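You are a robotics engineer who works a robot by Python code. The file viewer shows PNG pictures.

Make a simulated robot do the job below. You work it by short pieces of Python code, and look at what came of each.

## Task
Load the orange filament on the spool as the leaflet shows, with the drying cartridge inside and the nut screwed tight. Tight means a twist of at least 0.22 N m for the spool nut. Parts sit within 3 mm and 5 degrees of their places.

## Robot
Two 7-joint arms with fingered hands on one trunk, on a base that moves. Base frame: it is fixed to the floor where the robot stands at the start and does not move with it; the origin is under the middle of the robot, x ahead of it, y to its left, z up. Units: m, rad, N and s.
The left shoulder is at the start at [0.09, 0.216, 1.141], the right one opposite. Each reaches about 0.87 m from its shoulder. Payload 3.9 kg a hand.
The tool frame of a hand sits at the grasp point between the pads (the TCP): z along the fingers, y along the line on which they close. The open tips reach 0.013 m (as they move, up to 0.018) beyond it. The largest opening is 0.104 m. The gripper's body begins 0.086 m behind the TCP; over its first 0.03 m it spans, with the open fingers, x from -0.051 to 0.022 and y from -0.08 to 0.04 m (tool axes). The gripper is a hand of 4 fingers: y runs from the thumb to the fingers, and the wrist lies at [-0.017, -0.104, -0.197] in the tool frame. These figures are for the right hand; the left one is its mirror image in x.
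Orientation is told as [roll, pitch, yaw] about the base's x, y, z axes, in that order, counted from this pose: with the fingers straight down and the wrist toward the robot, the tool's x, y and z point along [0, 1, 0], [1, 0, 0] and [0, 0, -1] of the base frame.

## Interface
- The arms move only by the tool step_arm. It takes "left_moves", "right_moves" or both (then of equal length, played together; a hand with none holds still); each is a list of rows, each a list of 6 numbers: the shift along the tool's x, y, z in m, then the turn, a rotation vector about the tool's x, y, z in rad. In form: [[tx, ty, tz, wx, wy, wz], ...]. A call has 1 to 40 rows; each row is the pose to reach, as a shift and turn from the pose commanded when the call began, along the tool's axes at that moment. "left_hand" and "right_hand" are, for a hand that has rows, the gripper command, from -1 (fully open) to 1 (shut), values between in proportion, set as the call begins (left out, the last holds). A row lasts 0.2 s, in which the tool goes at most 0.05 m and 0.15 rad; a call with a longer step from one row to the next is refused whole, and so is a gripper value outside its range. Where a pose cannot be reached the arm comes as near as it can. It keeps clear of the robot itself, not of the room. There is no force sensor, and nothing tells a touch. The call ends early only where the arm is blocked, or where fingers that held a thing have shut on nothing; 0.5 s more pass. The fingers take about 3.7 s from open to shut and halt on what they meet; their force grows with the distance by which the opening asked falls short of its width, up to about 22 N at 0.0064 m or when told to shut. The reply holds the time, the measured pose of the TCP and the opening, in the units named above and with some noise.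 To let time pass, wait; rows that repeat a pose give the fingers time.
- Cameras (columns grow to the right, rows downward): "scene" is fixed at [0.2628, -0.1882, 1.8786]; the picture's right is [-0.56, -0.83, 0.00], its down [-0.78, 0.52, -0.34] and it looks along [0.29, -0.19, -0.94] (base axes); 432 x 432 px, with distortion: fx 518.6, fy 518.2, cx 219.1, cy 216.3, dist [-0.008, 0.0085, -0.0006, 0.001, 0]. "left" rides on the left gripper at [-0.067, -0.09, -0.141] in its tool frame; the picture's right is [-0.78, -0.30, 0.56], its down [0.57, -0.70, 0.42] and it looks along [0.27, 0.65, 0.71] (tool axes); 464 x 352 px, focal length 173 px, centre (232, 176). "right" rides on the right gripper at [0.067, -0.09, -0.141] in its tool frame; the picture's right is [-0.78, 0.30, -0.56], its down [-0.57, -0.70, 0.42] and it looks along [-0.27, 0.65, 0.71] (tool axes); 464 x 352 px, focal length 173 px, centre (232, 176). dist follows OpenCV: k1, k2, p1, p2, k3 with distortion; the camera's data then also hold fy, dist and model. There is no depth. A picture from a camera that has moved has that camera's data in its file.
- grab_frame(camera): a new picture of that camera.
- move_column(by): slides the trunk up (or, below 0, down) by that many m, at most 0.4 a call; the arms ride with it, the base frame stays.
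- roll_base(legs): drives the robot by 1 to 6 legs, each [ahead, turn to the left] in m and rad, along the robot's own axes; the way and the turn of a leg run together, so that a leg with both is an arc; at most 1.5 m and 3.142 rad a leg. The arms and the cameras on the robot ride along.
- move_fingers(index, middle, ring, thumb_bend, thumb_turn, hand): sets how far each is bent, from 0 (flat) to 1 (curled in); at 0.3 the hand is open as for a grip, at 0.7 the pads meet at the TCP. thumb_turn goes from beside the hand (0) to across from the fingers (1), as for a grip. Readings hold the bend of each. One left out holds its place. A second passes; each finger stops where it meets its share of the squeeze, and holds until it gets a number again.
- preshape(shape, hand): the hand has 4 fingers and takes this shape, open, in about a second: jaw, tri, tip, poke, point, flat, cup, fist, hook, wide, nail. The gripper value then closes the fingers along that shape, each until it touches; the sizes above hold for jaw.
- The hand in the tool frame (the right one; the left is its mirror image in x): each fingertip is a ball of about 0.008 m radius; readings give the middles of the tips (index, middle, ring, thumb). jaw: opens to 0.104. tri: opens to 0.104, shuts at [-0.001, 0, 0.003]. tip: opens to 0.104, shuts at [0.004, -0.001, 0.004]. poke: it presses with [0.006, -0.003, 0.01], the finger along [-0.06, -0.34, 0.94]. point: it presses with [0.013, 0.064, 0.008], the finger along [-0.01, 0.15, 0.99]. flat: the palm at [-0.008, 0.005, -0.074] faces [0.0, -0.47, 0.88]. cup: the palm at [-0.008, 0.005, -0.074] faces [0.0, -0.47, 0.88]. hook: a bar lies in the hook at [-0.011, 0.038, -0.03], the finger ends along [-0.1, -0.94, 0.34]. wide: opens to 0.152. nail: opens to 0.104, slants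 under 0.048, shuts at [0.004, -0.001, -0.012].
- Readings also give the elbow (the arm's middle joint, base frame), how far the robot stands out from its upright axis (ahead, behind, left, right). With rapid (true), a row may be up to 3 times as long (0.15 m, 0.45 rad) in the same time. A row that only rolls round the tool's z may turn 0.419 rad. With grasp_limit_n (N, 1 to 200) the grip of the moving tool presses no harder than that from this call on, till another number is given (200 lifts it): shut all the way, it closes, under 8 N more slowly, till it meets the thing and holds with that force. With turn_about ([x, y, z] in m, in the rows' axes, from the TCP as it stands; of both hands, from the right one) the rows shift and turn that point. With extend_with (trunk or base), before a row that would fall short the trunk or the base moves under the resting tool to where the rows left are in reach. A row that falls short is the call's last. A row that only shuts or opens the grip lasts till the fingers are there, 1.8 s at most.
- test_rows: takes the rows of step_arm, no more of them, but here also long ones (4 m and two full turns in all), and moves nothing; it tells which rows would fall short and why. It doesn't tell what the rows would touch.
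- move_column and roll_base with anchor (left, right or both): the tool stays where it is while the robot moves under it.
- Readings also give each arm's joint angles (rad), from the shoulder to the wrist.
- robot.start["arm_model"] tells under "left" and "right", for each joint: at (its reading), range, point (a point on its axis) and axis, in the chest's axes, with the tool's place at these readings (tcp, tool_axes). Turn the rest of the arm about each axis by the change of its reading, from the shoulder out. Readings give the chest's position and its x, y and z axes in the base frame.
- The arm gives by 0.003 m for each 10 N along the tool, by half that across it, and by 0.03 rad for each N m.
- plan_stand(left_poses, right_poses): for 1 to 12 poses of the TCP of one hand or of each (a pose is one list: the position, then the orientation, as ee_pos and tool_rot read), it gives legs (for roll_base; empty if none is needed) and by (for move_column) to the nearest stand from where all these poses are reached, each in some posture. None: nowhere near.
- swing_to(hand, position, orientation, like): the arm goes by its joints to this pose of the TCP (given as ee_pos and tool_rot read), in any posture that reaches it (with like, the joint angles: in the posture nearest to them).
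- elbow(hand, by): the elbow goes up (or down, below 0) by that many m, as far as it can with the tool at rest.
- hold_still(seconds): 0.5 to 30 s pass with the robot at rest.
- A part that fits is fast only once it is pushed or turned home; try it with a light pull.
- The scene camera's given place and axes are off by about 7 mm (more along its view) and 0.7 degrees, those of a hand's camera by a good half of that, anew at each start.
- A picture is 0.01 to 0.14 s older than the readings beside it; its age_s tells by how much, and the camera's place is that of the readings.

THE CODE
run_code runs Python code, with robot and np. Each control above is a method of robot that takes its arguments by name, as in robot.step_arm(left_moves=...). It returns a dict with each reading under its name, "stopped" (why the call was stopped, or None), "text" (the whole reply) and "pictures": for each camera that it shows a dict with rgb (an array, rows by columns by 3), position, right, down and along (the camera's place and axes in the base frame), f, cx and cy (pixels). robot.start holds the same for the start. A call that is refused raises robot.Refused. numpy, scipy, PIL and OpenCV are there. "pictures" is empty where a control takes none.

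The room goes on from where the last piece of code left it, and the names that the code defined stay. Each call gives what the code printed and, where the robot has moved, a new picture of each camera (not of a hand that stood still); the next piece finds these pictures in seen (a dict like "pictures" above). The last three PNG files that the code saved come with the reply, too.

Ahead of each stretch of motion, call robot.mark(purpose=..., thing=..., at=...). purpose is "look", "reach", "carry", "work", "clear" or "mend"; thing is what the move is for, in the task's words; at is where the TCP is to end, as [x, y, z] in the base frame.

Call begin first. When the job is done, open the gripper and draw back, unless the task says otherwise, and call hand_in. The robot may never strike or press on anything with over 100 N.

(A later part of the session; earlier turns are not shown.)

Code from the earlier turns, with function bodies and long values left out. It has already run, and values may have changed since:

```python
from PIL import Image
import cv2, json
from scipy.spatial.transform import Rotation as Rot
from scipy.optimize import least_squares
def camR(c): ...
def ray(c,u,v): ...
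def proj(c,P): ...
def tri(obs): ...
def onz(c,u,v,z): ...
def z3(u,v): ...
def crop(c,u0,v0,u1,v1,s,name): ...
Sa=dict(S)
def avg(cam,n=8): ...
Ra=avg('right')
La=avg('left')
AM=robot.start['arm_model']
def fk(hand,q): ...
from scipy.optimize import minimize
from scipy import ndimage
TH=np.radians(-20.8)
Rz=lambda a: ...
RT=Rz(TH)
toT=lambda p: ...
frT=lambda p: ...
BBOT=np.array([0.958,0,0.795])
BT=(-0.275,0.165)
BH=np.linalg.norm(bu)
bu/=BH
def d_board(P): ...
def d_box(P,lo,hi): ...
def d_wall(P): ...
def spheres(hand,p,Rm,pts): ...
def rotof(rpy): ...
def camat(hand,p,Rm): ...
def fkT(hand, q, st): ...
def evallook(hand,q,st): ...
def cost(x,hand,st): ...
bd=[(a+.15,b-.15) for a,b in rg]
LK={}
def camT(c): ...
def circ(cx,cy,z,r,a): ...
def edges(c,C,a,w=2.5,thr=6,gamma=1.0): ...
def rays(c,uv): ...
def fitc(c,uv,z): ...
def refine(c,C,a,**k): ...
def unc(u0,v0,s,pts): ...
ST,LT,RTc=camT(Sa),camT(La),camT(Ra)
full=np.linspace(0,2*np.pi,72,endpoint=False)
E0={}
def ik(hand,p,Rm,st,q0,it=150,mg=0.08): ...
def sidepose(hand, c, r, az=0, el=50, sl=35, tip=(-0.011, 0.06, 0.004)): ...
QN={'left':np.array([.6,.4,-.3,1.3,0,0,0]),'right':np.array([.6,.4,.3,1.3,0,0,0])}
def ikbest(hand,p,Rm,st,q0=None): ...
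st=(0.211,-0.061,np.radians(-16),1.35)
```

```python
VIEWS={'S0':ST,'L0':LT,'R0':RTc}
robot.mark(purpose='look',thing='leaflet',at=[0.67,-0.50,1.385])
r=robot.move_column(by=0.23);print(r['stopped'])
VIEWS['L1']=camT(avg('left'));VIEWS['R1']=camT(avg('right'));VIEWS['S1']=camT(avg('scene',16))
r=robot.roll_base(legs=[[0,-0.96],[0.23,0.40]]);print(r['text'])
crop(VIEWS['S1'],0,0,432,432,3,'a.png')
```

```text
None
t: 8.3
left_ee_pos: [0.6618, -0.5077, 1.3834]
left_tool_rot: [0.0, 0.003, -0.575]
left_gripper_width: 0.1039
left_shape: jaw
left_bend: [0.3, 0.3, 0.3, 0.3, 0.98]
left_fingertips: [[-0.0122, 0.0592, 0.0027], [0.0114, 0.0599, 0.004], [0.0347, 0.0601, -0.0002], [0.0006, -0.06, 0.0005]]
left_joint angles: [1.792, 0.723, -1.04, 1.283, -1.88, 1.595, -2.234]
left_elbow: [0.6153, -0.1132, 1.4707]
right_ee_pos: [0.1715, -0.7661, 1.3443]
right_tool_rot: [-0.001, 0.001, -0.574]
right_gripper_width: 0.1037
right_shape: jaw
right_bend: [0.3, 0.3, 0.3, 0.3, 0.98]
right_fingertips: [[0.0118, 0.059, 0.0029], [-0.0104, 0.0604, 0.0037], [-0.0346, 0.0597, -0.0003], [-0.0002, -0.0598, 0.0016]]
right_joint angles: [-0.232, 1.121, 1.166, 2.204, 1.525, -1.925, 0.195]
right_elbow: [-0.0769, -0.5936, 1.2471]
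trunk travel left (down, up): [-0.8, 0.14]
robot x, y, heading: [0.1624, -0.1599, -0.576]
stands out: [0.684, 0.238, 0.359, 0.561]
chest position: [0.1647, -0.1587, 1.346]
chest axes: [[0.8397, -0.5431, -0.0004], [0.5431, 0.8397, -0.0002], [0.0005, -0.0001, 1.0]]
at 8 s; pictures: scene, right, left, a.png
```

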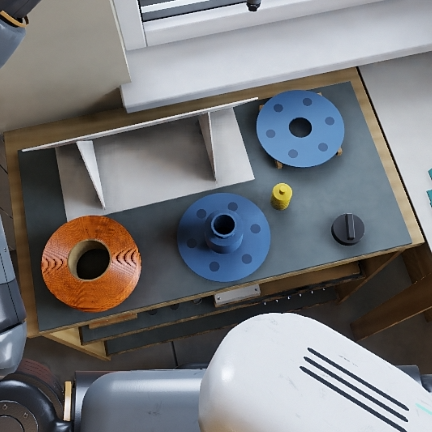

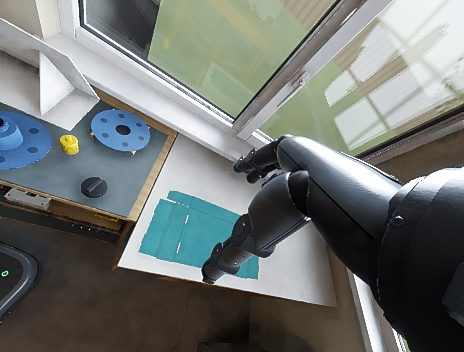

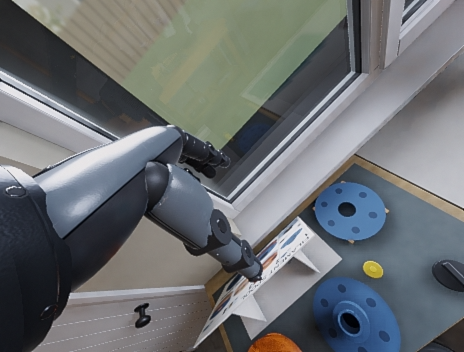

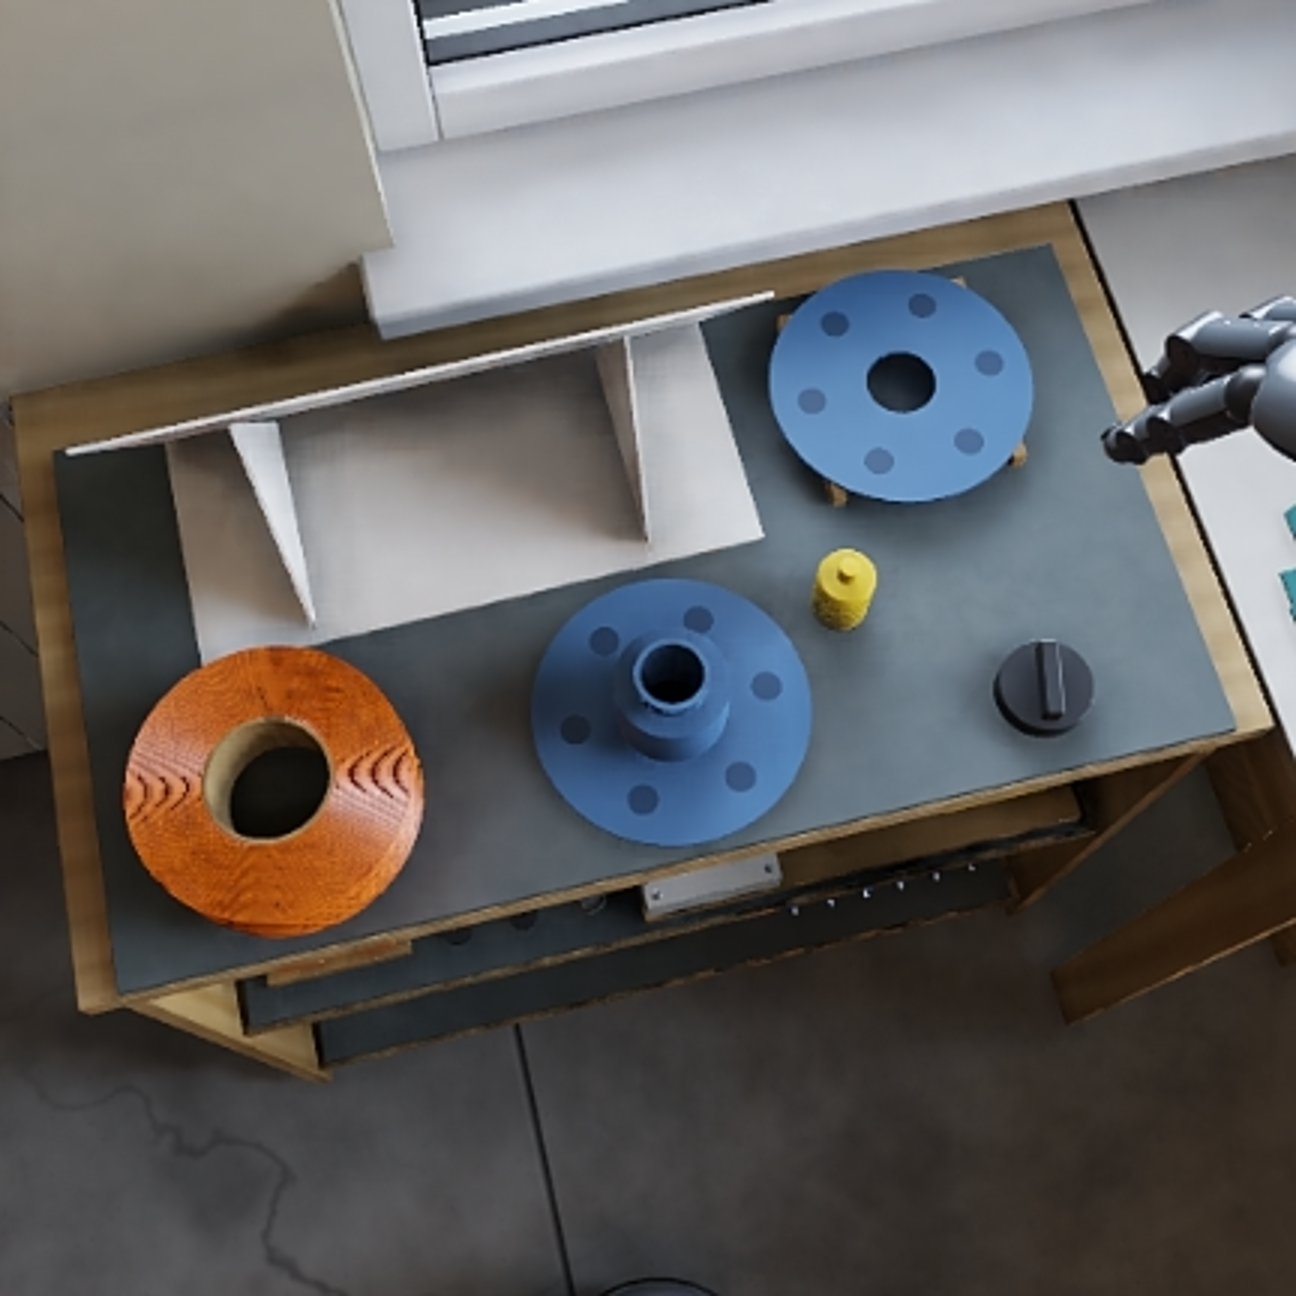

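```python
VIEWS['L2']=camT(avg('left'));VIEWS['R2']=camT(avg('right'));VIEWS['S2']=camT(avg('scene'))
def rect(c,name,s=2600):
    ts=np.arange(BT[0]-.03,BT[1]+.03,1/s);hs=np.arange(BH+.03,-.04,-1/s)
    Pp=BBOT+hs[:,None,None]*bu+ts[None,:,None]*np.array([0,1,0]);uv=proj(c,Pp.reshape(-1,3)).reshape(len(hs),len(ts),2).astype(np.float32)
    Image.fromarray(cv2.remap(c['rgb'],uv[...,0],uv[...,1],cv2.INTER_CUBIC)).save(name)
rect(VIEWS['L2'],'a.png');crop(VIEWS['L2'],180,160,464,352,5,'b.png')
def stance(r):
    c=toT(r['chest position']);return (c[0],c[1],r['robot x, y, heading'][2]-TH,c[2])
st=stance(r);print(st)
o=minimize(cost,LK[1.35],args=('left',st),bounds=bd,method='SLSQP',options=dict(maxiter=200));qL=o.x
sv,vis,clr,c=evallook('left',qL,st);print(qL,sv,vis,clr)
for s in np.linspace(0,1,11):
    q=np.array(r['left_joint angles'])*(1-s)+qL*s;p,Rm,pts=fkT('left',q,st);C,rr=spheres('left',p,Rm,pts);print(p,(d_board(C)-rr).min().round(3),(d_wall(C)-rr).min().round(3))
```

```text
(np.float64(0.21032126383659494), np.float64(-0.08987071813542732), np.float64(-0.2129715155851794), np.float64(1.346))
[ 1.6044  0.7075 -1.8489  0.8341 -0.8152  1.8415 -0.5034] [0.4684 0.4786 0.4832 0.4814 0.4738 0.5667 0.5843 0.5928 0.5885 0.5744 0.7014 0.7359 0.7573 0.743  0.7129] [ 2.9041  8.243  13.5998 18.9745 22.1416 32.2531 75.204  81.2607 87.3398 13.0623  4.4464 39.5281 62.5722 88.3418  0.7511] 0.05000012843961123
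[ 0.7978 -0.2387  1.383 ] 0.308 0.208
[ 0.7965 -0.2304  1.3444] 0.259 0.197
[ 0.7952 -0.2204  1.3098] 0.214 0.187
[ 0.7942 -0.2089  1.2785] 0.175 0.185
[ 0.7939 -0.1959  1.2501] 0.143 0.179
[ 0.7944 -0.1813  1.2243] 0.113 0.172
[ 0.7955 -0.1652  1.2008] 0.088 0.16
[ 0.797  -0.1475  1.1794] 0.068 0.131
[ 0.7986 -0.1283  1.16  ] 0.055 0.094
[ 0.8001 -0.1079  1.1428] 0.05 0.063
[ 0.8012 -0.0866  1.1279] 0.052 0.05
at 8 s; pictures: a.png, b.png
```

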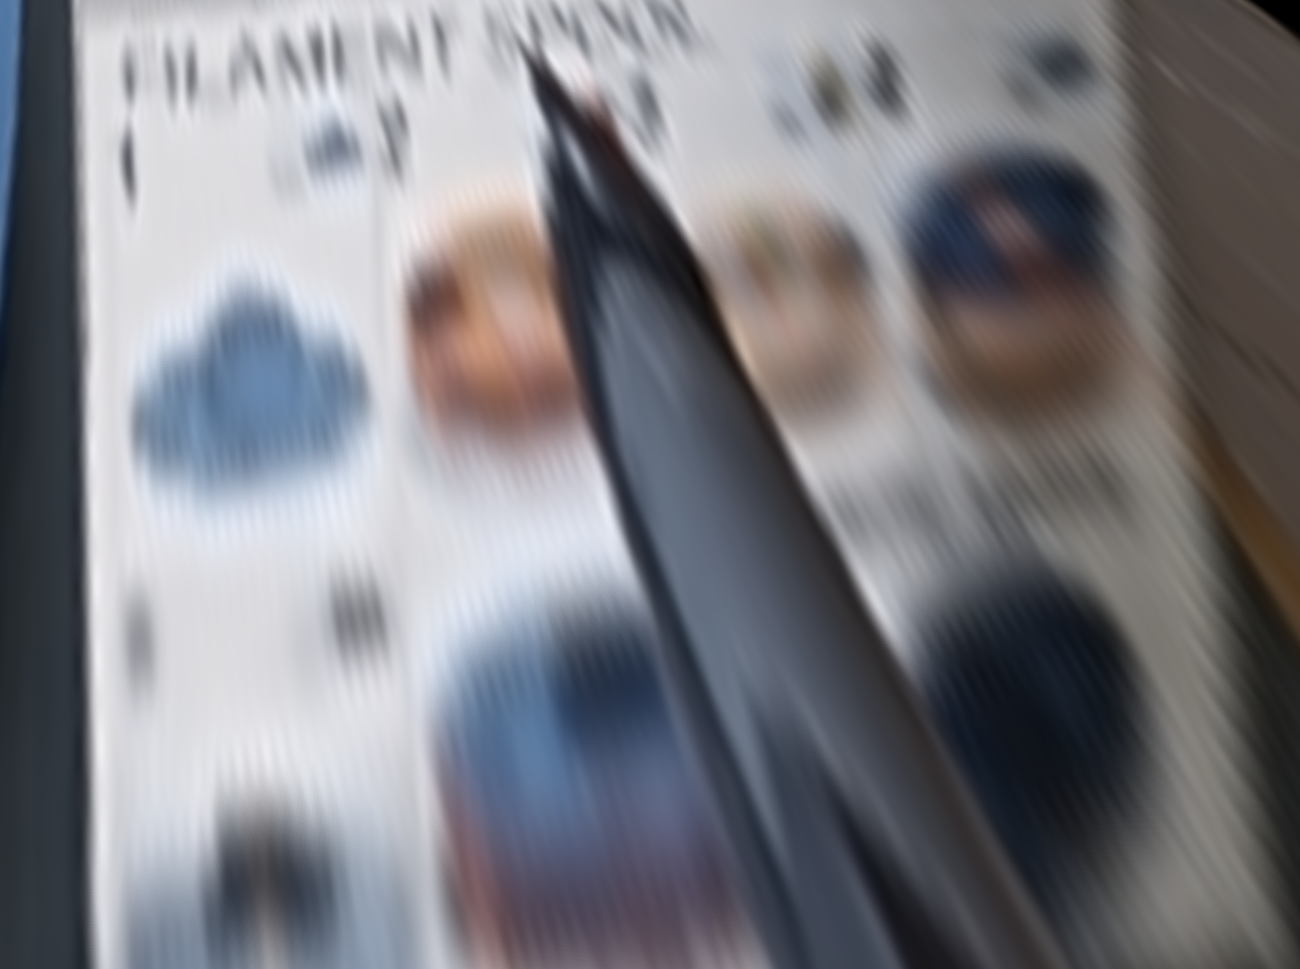

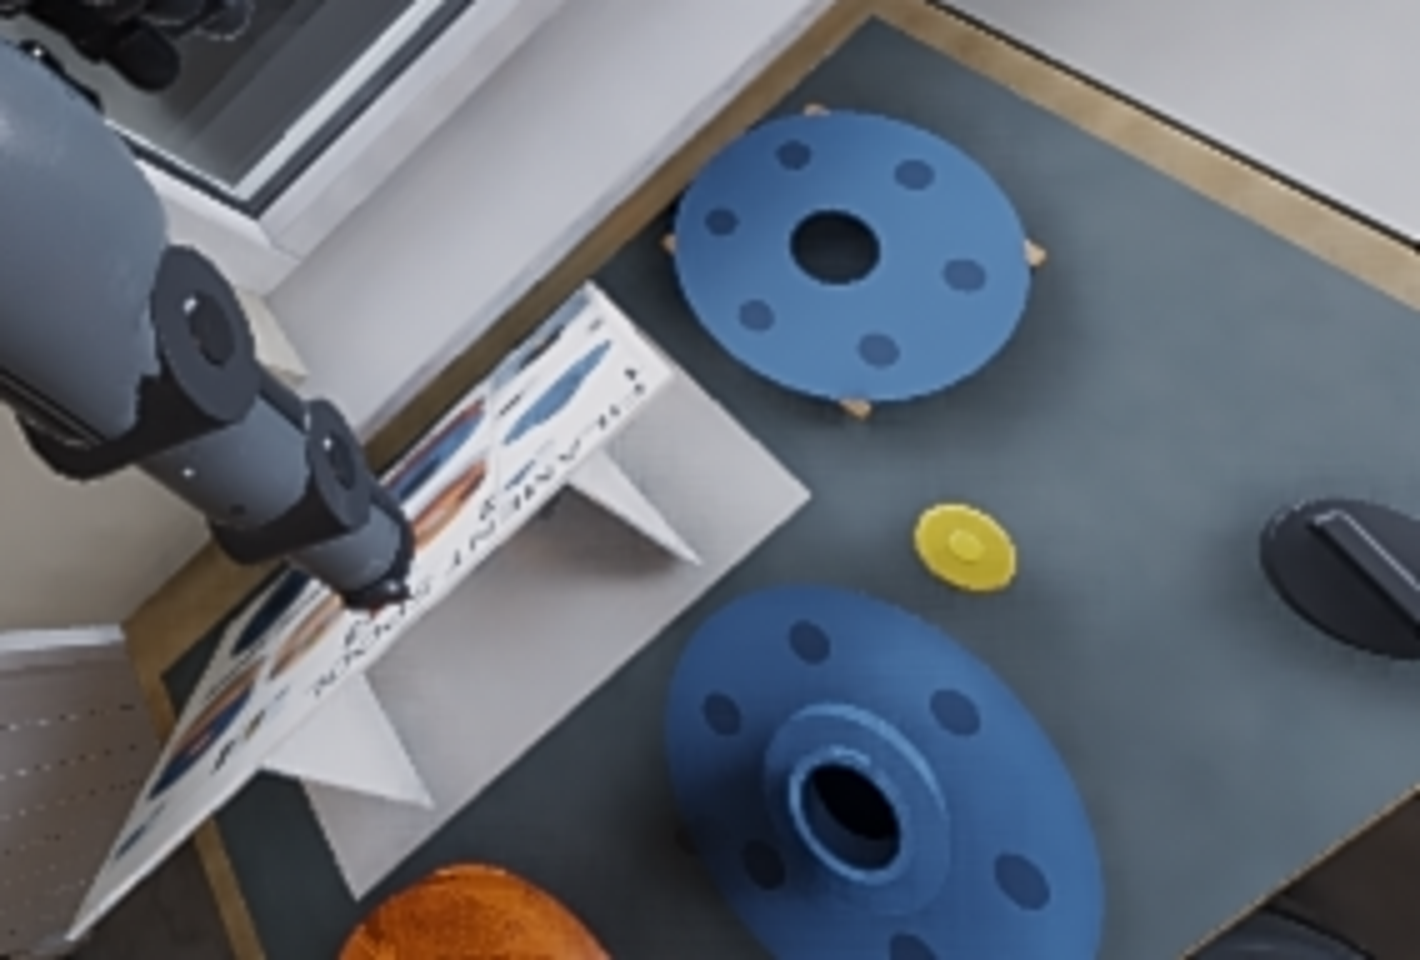

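```python
def meas(r,h): return toT(r[h+'_ee_pos']),RT.T@rotof(r[h+'_tool_rot'])
CMD={h:meas(r,h) for h in ('left','right')}
def torows(h,path):
    p0,Q0=CMD[h];return [list(map(float,np.r_[Q0.T@(p-p0),Rot.from_matrix(Q0.T@Q).as_rotvec()])) for p,Q in path]
def test(left=None,right=None):
    k={h+'_moves':torows(h,p) for h,p in (('left',left),('right',right)) if p is not None}
    o=robot.test_rows(**k);print(o['text']);return o
def go(left=None,right=None,quiet=False,**kw):
    global r
    ps={h:p for h,p in (('left',left),('right',right)) if p is not None}
    r=robot.step_arm(**{h+'_moves':torows(h,p) for h,p in ps.items()},**kw)
    if r['stopped']: print('STOPPED',r['stopped'],r['text'][:600])
    for h,p in ps.items():
        m=meas(r,h);CMD[h]=p[-1] if not r['stopped'] else m
        if not quiet: print(h,'at',m[0],'err mm',((m[0]-p[-1][0])*1e3).round(1),'rot',Rot.from_matrix(m[1]@p[-1][1].T).as_rotvec().round(3),'w',r[h+'_gripper_width'],r[h+'_bend'],r[h+'_joint angles'],'chest',r['chest position'][2])
    return r
def mark(purpose,thing,pT): robot.mark(purpose=purpose,thing=thing,at=[float(x) for x in frT(pT).round(4)])
def steps(h,path):
    a=[CMD[h]]+list(path)
    return max(np.linalg.norm(x[0]-y[0]) for x,y in zip(a,a[1:])),max(Rot.from_matrix(x[1].T@y[1]).magnitude() for x,y in zip(a,a[1:]))
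q0=np.array(r['left_joint angles'])
path=[fkT('left',q0*(1-s)+qL*s,st)[:2] for s in np.linspace(0,1,23)[1:]]
print(steps('left',path));o=test(left=path);print({k:v for k,v in o.items() if k!='text'})
```

```text
(np.float64(0.019039415144315907), 0.11806036666509193)
every row is in reach
left fingertips at the last pose, as now bent (base frame): [[0.706, -0.309, 1.107], [0.685, -0.314, 1.116], [0.666, -0.318, 1.131], [0.739, -0.419, 1.141]]
{'stopped': None, 'every row is in reach': '', 'left fingertips at the last pose, as now bent (base frame)': [[0.706, -0.309, 1.107], [0.685, -0.314, 1.116], [0.666, -0.318, 1.131], [0.739, -0.419, 1.141]], 'pictures': {}}
at 8 s; pictures: scene
```

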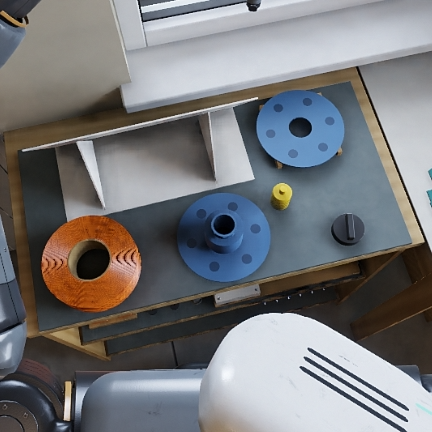

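```python
mark('look','leaflet',path[-1][0]);go(left=path)
VIEWS['L3']=camT(avg('left',12));rect(VIEWS['L3'],'a.png',3000);crop(VIEWS['L3'],200,0,464,352,4,'b.png')
```

```text
left at [ 0.8014 -0.0867  1.1276] err mm [ 0.2 -0.1 -0.3] rot [ 0.001 -0.002  0.005] w 0.1039 [0.3, 0.3, 0.3, 0.3, 0.98] [1.424, 0.698, -1.415, 0.801, -1.161, 1.972, -0.424] chest 1.3453
at 13 s; pictures: scene, left, a.png, b.png
```

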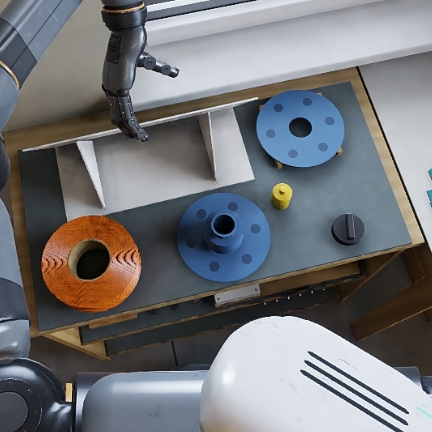

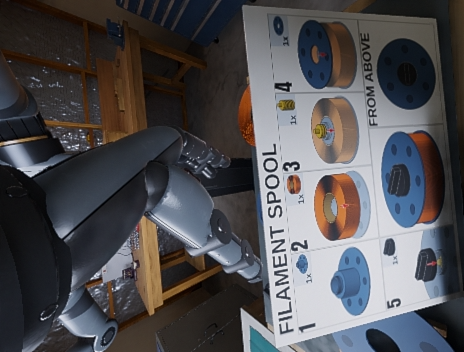

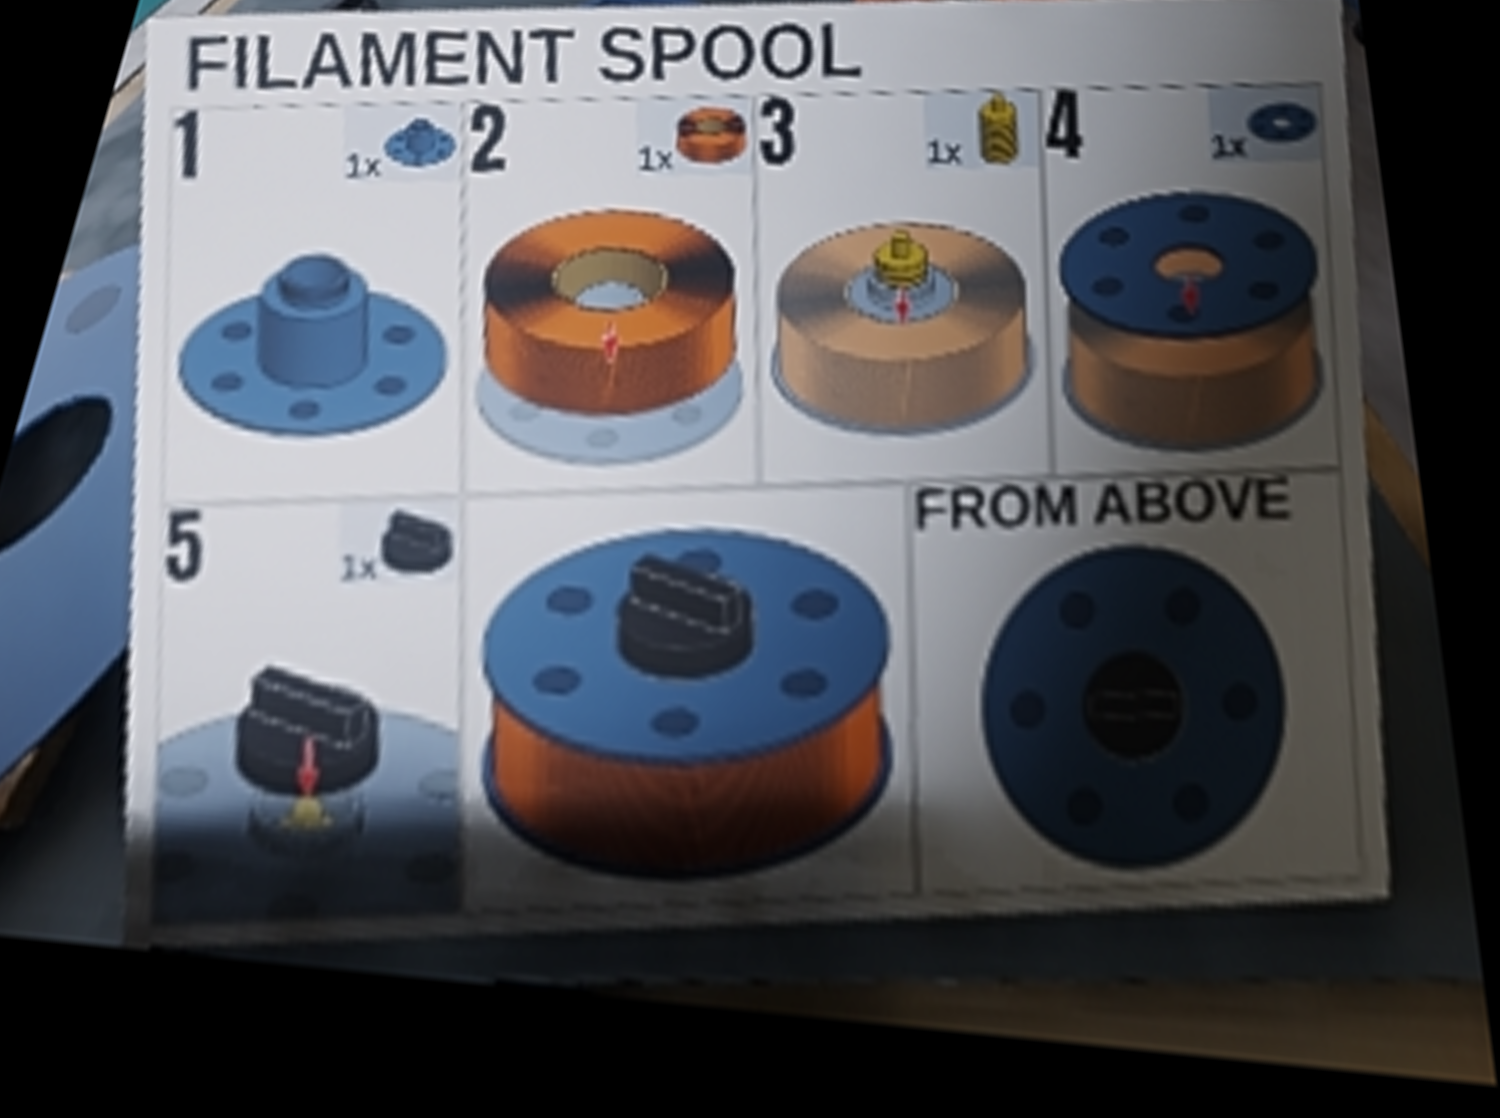

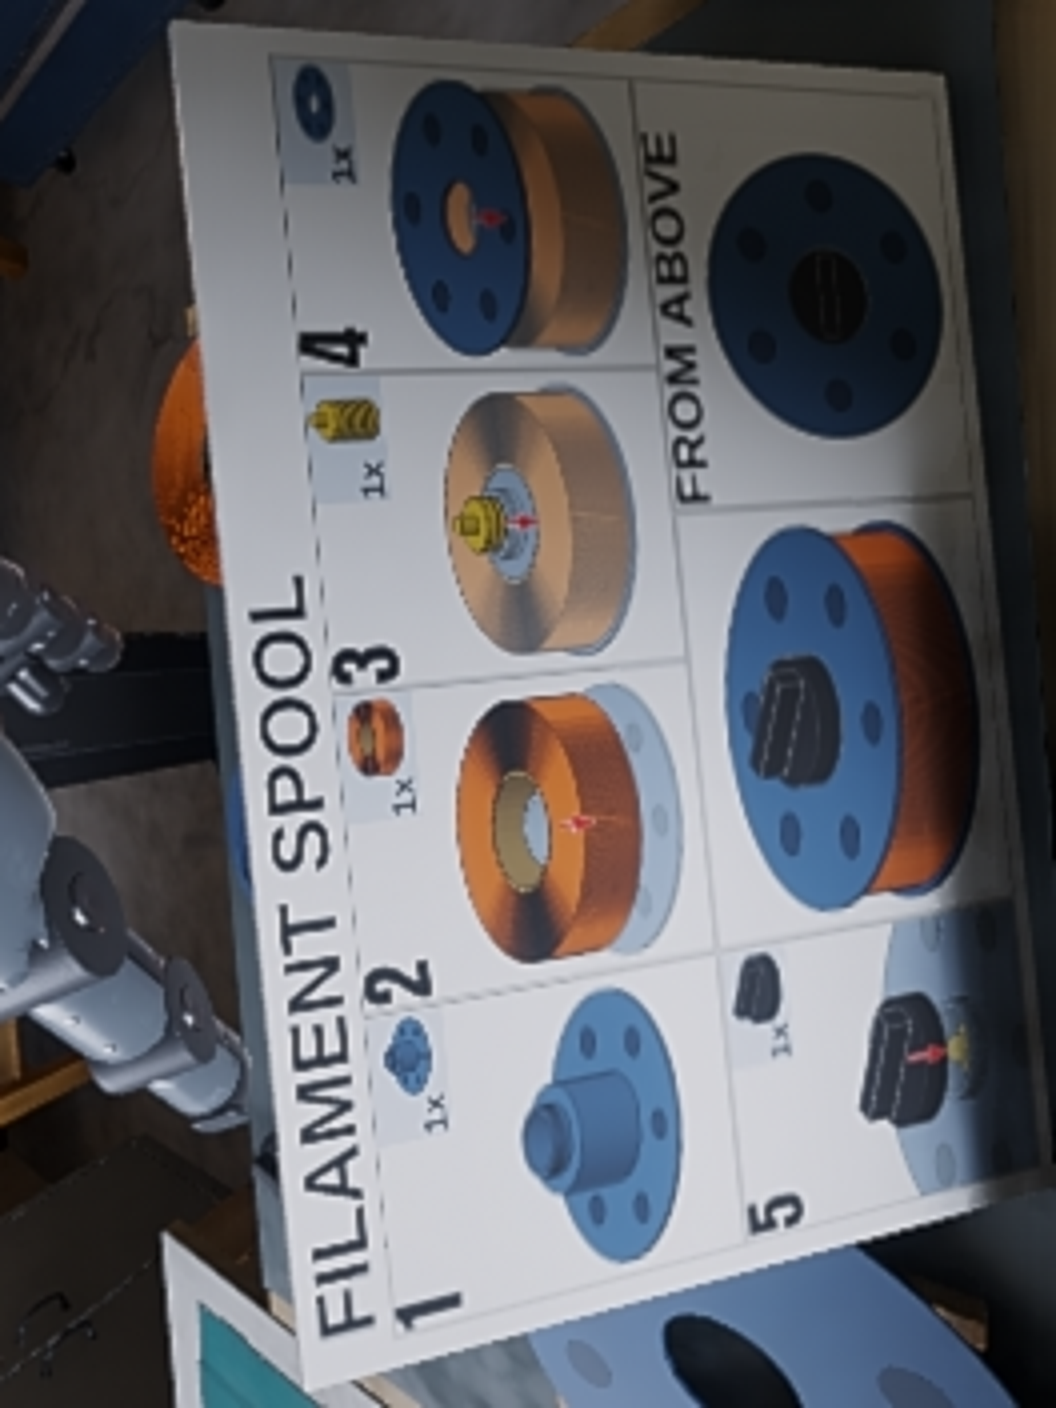

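```python
for k,c in VIEWS.items():
    if k[0]!='S': c['cx']=231.5;c['cy']=175.5
CAL={'S':np.zeros(6),'L':np.zeros(6),'R':np.zeros(6)};VN={}
def corr(c,x):
    W=camR(c);U,_,Vt=np.linalg.svd(W);W=U@Vt;d=dict(c);d['position']=c['position']+W.T@x[:3];W2=cv2.Rodrigues(np.array(x[3:6],float))[0]@W
    d['right'],d['down'],d['along']=W2;return d
def V(k): return corr(VIEWS[k],CAL[k[0]]+VN.get(k,0))
def snap(name,n=8):
    c=camT(avg({'S':'scene','L':'left','R':'right'}[name[0]],n))
    if name[0]!='S': c['cx']=231.5;c['cy']=175.5
    VIEWS[name]=c;return V(name)
def spot(c,P,rad=0.0105):
    C=np.r_[P,rad]
    for w in (3,2,1.2):
        e=edges(c,C,np.linspace(0,2*np.pi,24,endpoint=False),w=w,thr=3)
        if len(e)<12: return None
        C,res_=fitc(c,e,P[2]);r_=C[3];C[3]=rad
    return proj(c,C[:3])[0],r_,res_
PTS={};OBS=[]
for i,(u,v) in enumerate([(698,619),(604,640),(575,730),(643,799),(740,776),(766,686)]): PTS[f'b{i}']=onz(V('S1'),*z3(u,v),.795)
for i,(u,v) in enumerate([(922,305),(835,323),(812,401),(879,461),(969,441),(989,363)]): PTS[f'f{i}']=onz(V('S1'),*z3(u,v),.82)
def overlay(k,name,circles=(),points=(),box=None,s=4,gam=1):
    c=V(k);H,W=c['rgb'].shape[:2]
    if box is None: box=(0,0,W,H)
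    u0,v0,u1,v1=[int(x) for x in box]
    im=np.array(Image.fromarray((255*(c['rgb']/255)**gam).astype(np.uint8)).crop((u0,v0,u1,v1)).resize(((u1-u0)*s,(v1-v0)*s),Image.BICUBIC))
    for C in circles:
        for u,v in proj(c,circ(*C,np.linspace(0,2*np.pi,48,endpoint=False))): cv2.circle(im,(int(round((u-u0+.5)*s-.5)),int(round((v-v0+.5)*s-.5))),1,(255,0,0),-1)
    for P in points:
        u,v=proj(c,P)[0]
        if abs(u)<1e4 and abs(v)<1e4: cv2.circle(im,(int(round((u-u0+.5)*s-.5)),int(round((v-v0+.5)*s-.5))),2,(0,255,0),-1)
    Image.fromarray(im).save(name)
overlay('R2','a.png',points=PTS.values(),box=(0,60,200,230),s=7)
overlay('R1','b.png',points=PTS.values(),box=(0,60,260,330),s=5)
overlay('L1','c.png',points=PTS.values(),box=(264,130,464,330),s=6)
```

```text
at 13 s; pictures: a.png, b.png, c.png
```

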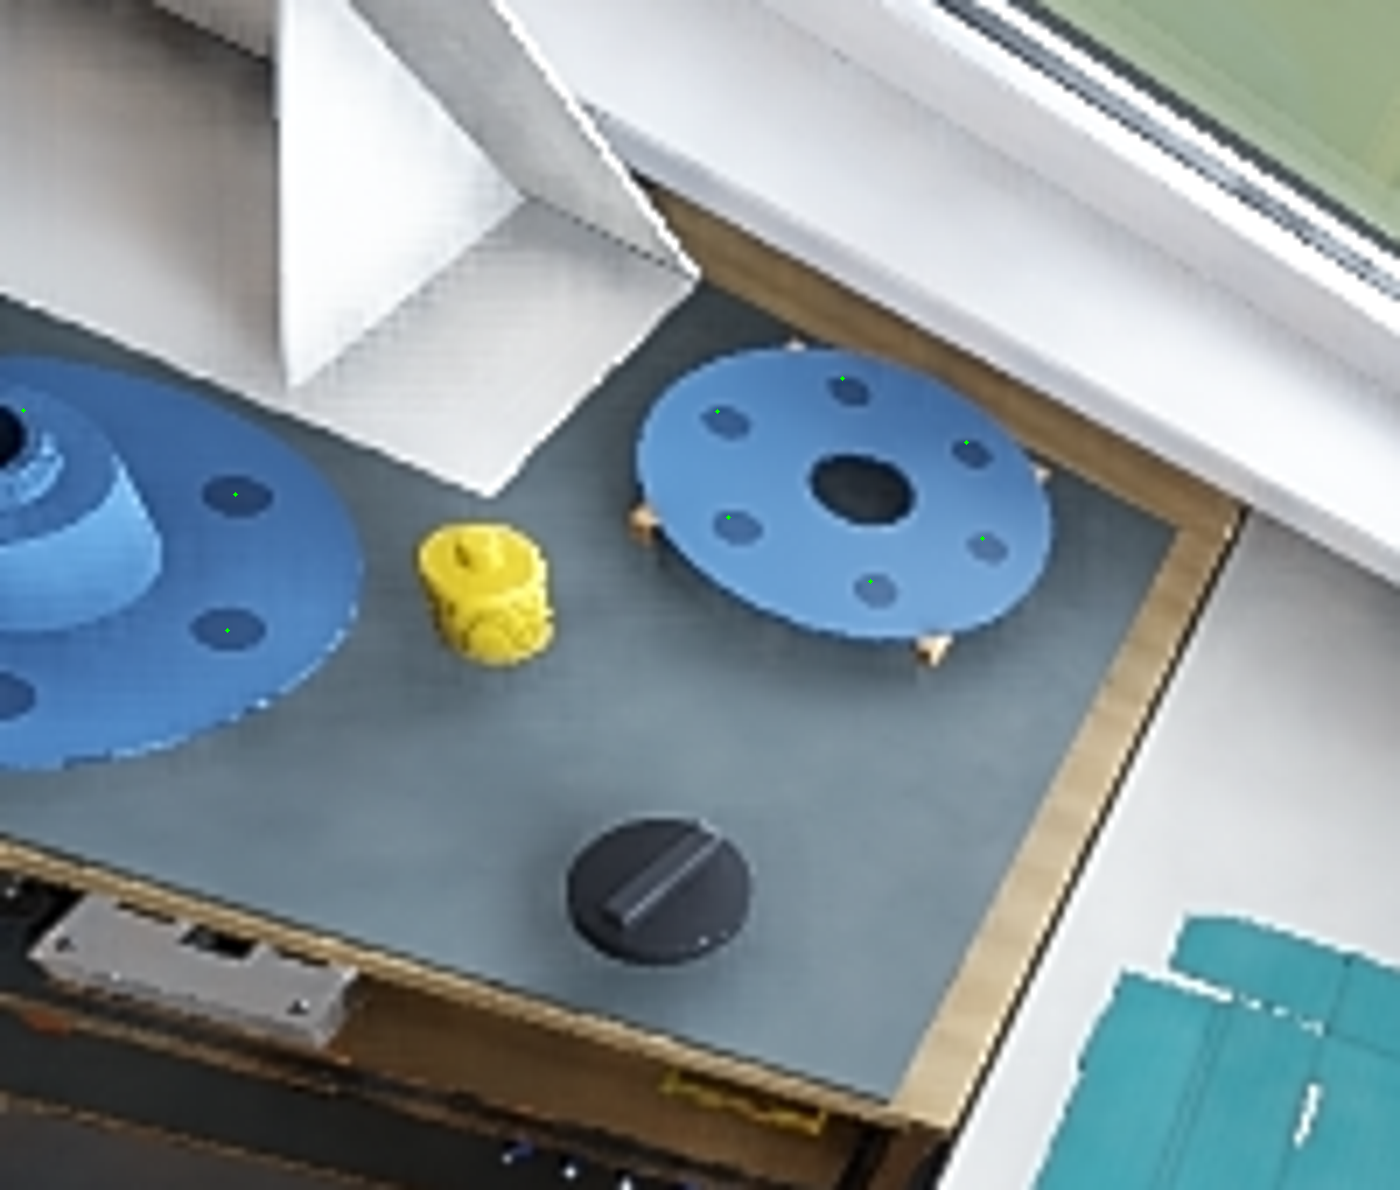

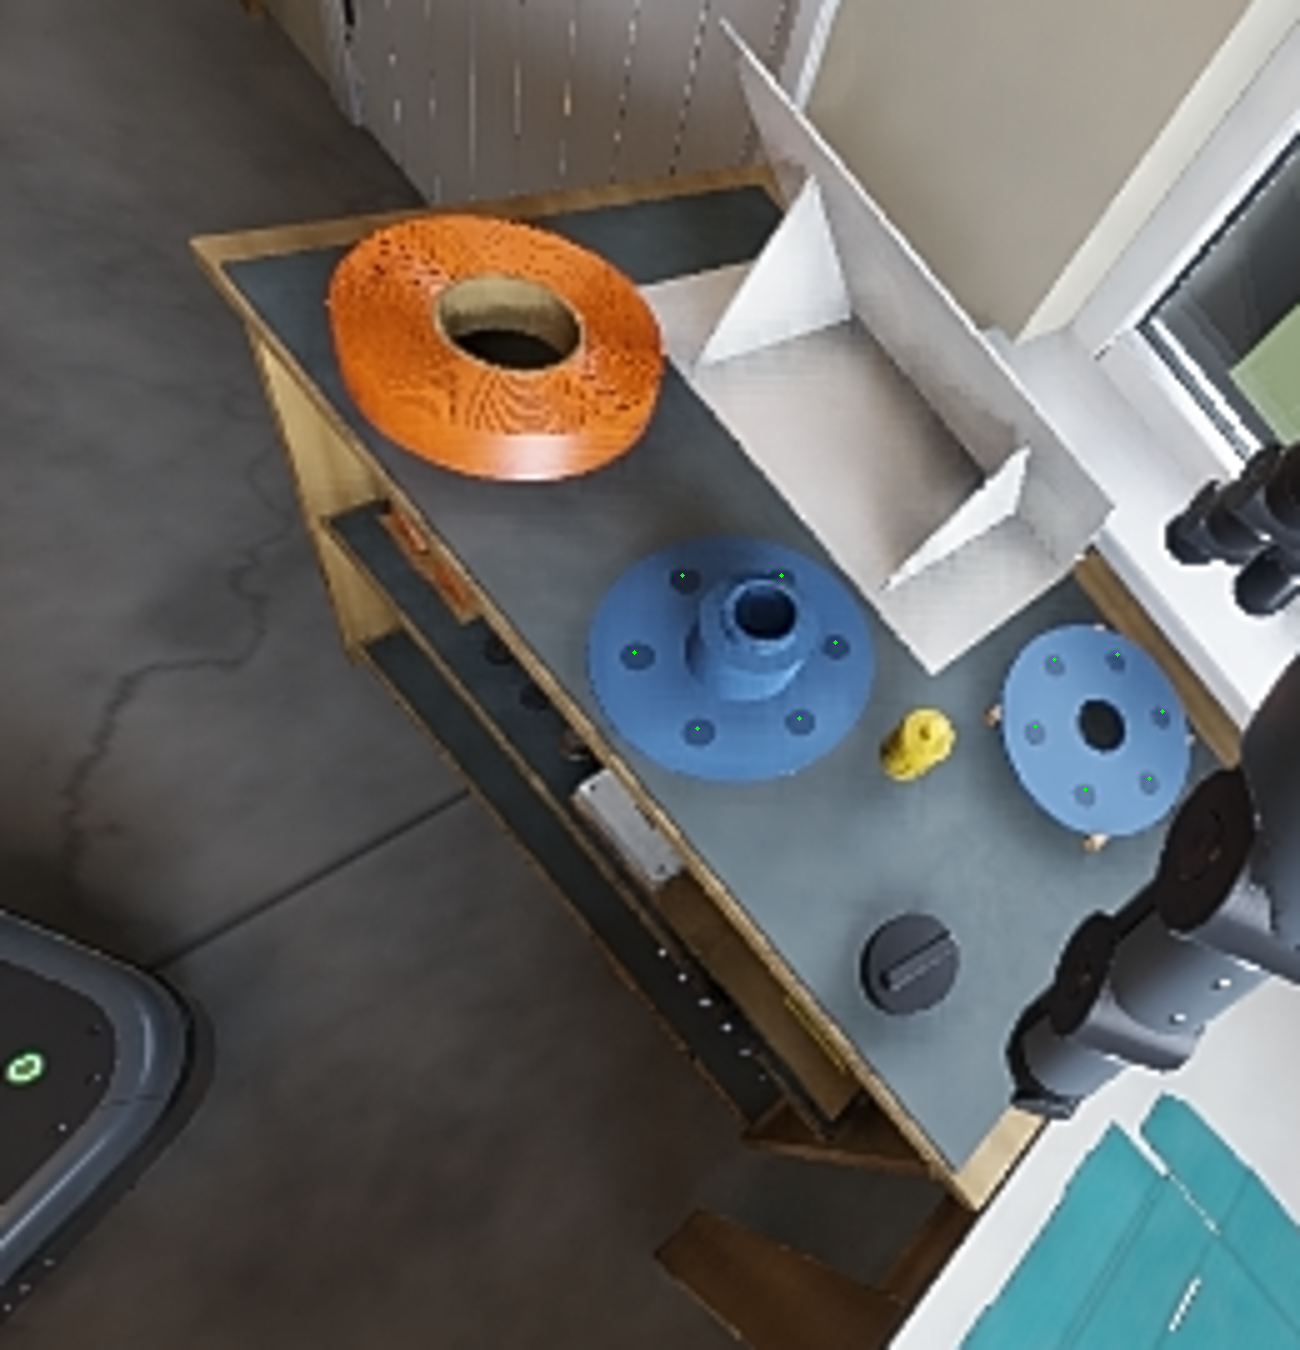

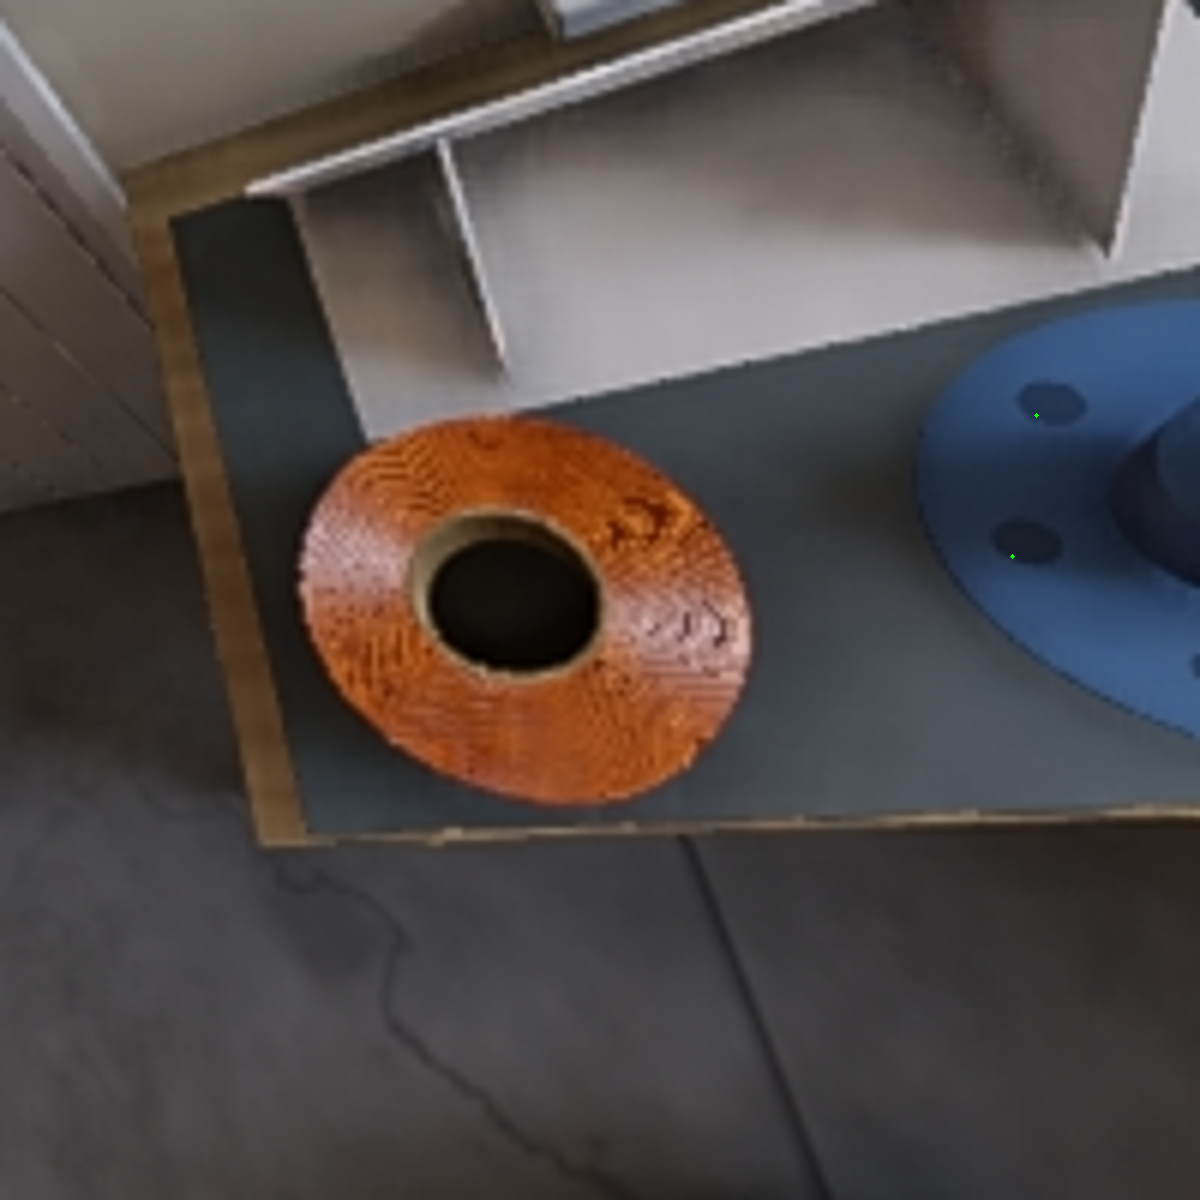

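```python
PAR=dict(bx=.655,by=-.173,bz=.795,ba=0.,sr=.071,fx=.866,fy=-.406,fz=.81,fa=0.,R=.1025,zt=.791,fh=.0265,nz=.875,rb=.0216,cx=.652,cy=.108,cz=.855,cri=.0423,cro=.099)
for g in 'bf':
    Pp=np.array([PTS[f'{g}{i}'] for i in range(6)]);d=Pp-Pp.mean(0);an=np.unwrap(np.arctan2(d[:,1],d[:,0]));print(np.degrees(an),np.hypot(d[:,0],d[:,1]));PAR[g+'a']=np.mean(an-np.arange(6)*np.pi/3)
def ptf(n,p):
    if len(n)==2 and n[0] in 'bfg' and n[1].isdigit():
        g=n[0];a=p[g+'a']+int(n[1])*np.pi/3;return np.array([p[g+'x']+p['sr']*np.cos(a),p[g+'y']+p['sr']*np.sin(a),p[g+'z']])
    return np.array([p[n+'_x'],p[n+'_y'],p['zt'] if n.startswith('mat') else p[n+'_z']])
CIR=dict(base=('bx','by','bz','R'),fl=('fx','fy','fz','R'),flh=('fx','fy','fz','fh'),bore=('bx','by','nz','rb'),core=('cx','cy','cz','cri'),coil=('cx','cy','cz','cro'),coilb=('cx','cy','zt','cro'),coreb=('cx','cy','zt','cri'))
getC=lambda n,p=None:np.array([(p or PAR)[k] for k in CIR[n]])
OBS=[];EOBS=[]
def addspots(k,names,sh=(0,0,0)):
    for n in names.split():
        o=spot(V(k),ptf(n,PAR)+sh)
        if o is None or not .008<o[1]<.013: print('miss',k,n,o);continue
        OBS.append((k,n,o[0],.25))
def addpt(n,obs,sig=.6):
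    if n+'_x' not in PAR:
        p=tri([(V(k),*uv) for k,uv in obs])[0]
        for a,b in zip('xyz',p):
            if not(a=='z' and n.startswith('mat')): PAR[n+'_'+a]=b
    for k,uv in obs: OBS.append((k,n,np.array(uv),sig))
addspots('S1','b0 b1 b2 b3 b4 b5 f0 f1 f2 f3 f4 f5')
addspots('R0','b0 b2 b3 b4 b5'.replace('b0 ',''))
addspots('R1','b2 b3 b4 b5 b0 f0 f1 f2 f3 f4 f5')
addspots('R2','b0 b5 f0 f1 f2 f3 f4 f5')
addspots('L1','b1 b2',(.004,-.005,0))
addspots('L2','b0 b1 b4 b5 f0 f1 f2 f3 f4 f5')
a2=lambda u,v:unc(0,60,7,[(u,v)])[0];b1=lambda u,v:unc(0,60,5,[(u,v)])[0];c1=lambda u,v:unc(264,130,6,[(u,v)])[0];l2=lambda u,v:unc(180,160,5,[(u,v)])[0];l3=lambda u,v:unc(200,0,4,[(u,v)])[0]
addpt('matFL',[('S1',z3(118,993)),('L0',z3(886,797)),('R0',z3(72,145)),('R1',b1(220,261)),('L1',c1(308,835))])
addpt('matBL',[('S1',z3(53,451)),('L0',z3(820,412)),('R1',b1(760,183)),('L1',c1(169,216)),('L2',l2(160,675))])
addpt('matBR',[('S1',z3(1050,243)),('R2',a2(1181,526)),('L2',l2(874,14))])
addpt('matFR',[('S1',z3(1236,730)),('R2',a2(892,1104)),('R1',b1(957,1172)),('R0',z3(681,899))])
addpt('plate',[('S1',z3(763,535)),('R0',z3(637,512)),('R1',b1(933,674)),('R2',a2(491,497)),('L2',l2(811,495))])
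addpt('bTL',[('S1',z3(67,452)),('L0',z3(823,305)),('R1',b1(720,18)),('L1',c1(245,190)),('L2',l2(66,940)),('L3',l3(168,20))],1.)
addpt('bTR',[('S1',z3(773,295)),('R0',z3(812,350)),('R1',b1(1114,507)),('L2',l2(676,370)),('L3',l3(303,1388))],1.)
addpt('bBL',[('L3',l3(944,74)),('L2',l2(228,640))],2.)
def BA(verbose=True):
    global COV
    keys=list(PAR);vs=sorted({o[0] for o in OBS+EOBS if o[0][0]!='S'})
    x0=np.r_[[PAR[k] for k in keys],CAL['S'],CAL['L'],CAL['R'],np.concatenate([VN.get(v,np.zeros(6)) for v in vs])];n=len(keys);xi=x0[:n].copy()
    sig=np.r_[[.005,.005,.01,.008,.008,.008],[.003,.003,.004,.005,.005,.005]*2,[.0003]*3+[.0008]*3 if 0 else ([.0003]*3+[.0008]*3)*len(vs)]
    def un(x): return dict(zip(keys,x[:n])),dict(S=x[n:n+6],L=x[n+6:n+12],R=x[n+12:n+18]),{v:x[n+18+6*i:n+24+6*i] for i,v in enumerate(vs)}
    allv={o[0] for o in OBS+EOBS+TOBS}
    loc=[rays(VIEWS[k],e)@np.linalg.inv(camR(VIEWS[k])) for k,_,e,_ in EOBS]
    def f(x,parts=False):
        p,cal,vn=un(x);cs={v:corr(VIEWS[v],cal[v[0]]+vn.get(v,0)) for v in allv};out=[]
        for k,nm,uv,s in OBS: out.append((proj(cs[k],ptf(nm,p))[0]-uv)/s)
        for (k,nm,e,s),l in zip(EOBS,loc):
            c=cs[k];C=getC(nm,p);D=l@camR(c);Pp=c['position']+D*((C[2]-c['position'][2])/D[:,2])[:,None]
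            a=np.arctan2(Pp[:,1]-C[1],Pp[:,0]-C[0]);uv=proj(c,circ(*C,a));tg=proj(c,circ(*C,a+.001))-uv;tg/=np.linalg.norm(tg,axis=1)[:,None]
            out.append(((uv-e)*np.c_[tg[:,1],-tg[:,0]]).sum(1)/s)
        for k,P,uv,s in TOBS: out.append((proj(cs[k],P)[0]-uv)/s)
        if parts: return out
        return np.concatenate(out+[x[n:]/sig,(x[:n]-xi)/1.])
    o=least_squares(f,x0,loss='soft_l1',f_scale=2.,x_scale=.001,max_nfev=30)
    p,cal,vn=un(o.x);PAR.update(p);CAL.update(cal);VN.update(vn);sd=np.sqrt(np.diag(np.linalg.inv(o.jac.T@o.jac)))
    print(' '.join(f'{k}={p[k]:.4f}({s*1e3:.1f})' for k,s in zip(keys,sd) if verbose or '_' not in k));print(cal)
    rs=f(o.x,True);d={}
    for ob,x in zip(OBS+EOBS+TOBS,rs): d.setdefault(ob[0],[]).extend(x*ob[3])
    print({k:round(float(np.sqrt(np.mean(np.square(v)))),2) for k,v in d.items()})
    print([(ob[0],ob[1],(x*ob[3]).round(1)) for ob,x in zip(OBS,rs) if abs(x).max()>2.5])
TOBS=[]
BA()
```

```text
[-29.5334  30.1506  90.7859 150.4951 210.4215 270.1004] [0.0724 0.0724 0.0721 0.0721 0.0719 0.0719]
[-29.6247  29.9395  90.6601 150.3329 210.3716 270.1066] [0.0717 0.0717 0.0715 0.0716 0.0713 0.0712]
bx=0.6467(1.5) by=-0.1738(1.2) bz=0.8138(2.8) ba=-0.5179(2.8) sr=0.0703(0.2) fx=0.8557(2.0) fy=-0.4034(1.4) fz=0.8297(3.0) fa=-0.5180(3.0) R=0.1025(1000.0) zt=0.8086(3.2) fh=0.0265(1000.0) nz=0.8750(1000.0) rb=0.0216(1000.0) cx=0.6520(1000.0) cy=0.1080(1000.0) cz=0.8550(1000.0) cri=0.0423(1000.0) cro=0.0990(1000.0) matFL_x=0.5367(1.4) matFL_y=0.2360(1.9) matBL_x=0.9568(2.8) matBL_y=0.2376(2.6) matBR_x=0.9610(2.7) matBR_y=-0.5633(2.1) matFR_x=0.5399(1.7) matFR_y=-0.5648(1.6) plate_x=0.7627(2.2) plate_y=-0.2732(1.5) plate_z=0.8120(4.0) bTL_x=0.7926(1.4) bTL_y=0.1496(1.4) bTL_z=1.0767(2.8) bTR_x=0.8015(1.2) bTR_y=-0.2713(1.6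) bTR_z=1.0744(2.8) bBL_x=0.9443(2.5) bBL_y=0.1658(13.9) bBL_z=0.7937(27.7)
{'S': array([ 0.0005, -0.0001,  0.0067,  0.0012, -0.0029, -0.0006]), 'L': array([ 0.0011,  0.0046,  0.0014,  0.0036, -0.0058, -0.0017]), 'R': array([-0.0006, -0.0013, -0.0079, -0.0062,  0.0006,  0.0012])}
{'S1': 0.17, 'R0': 0.33, 'R1': 0.18, 'R2': 0.16, 'L1': 0.2, 'L2': 0.31, 'L0': 0.38, 'L3': 0.39}
[]
at 13 s; pictures: none, as the robot has not moved
```

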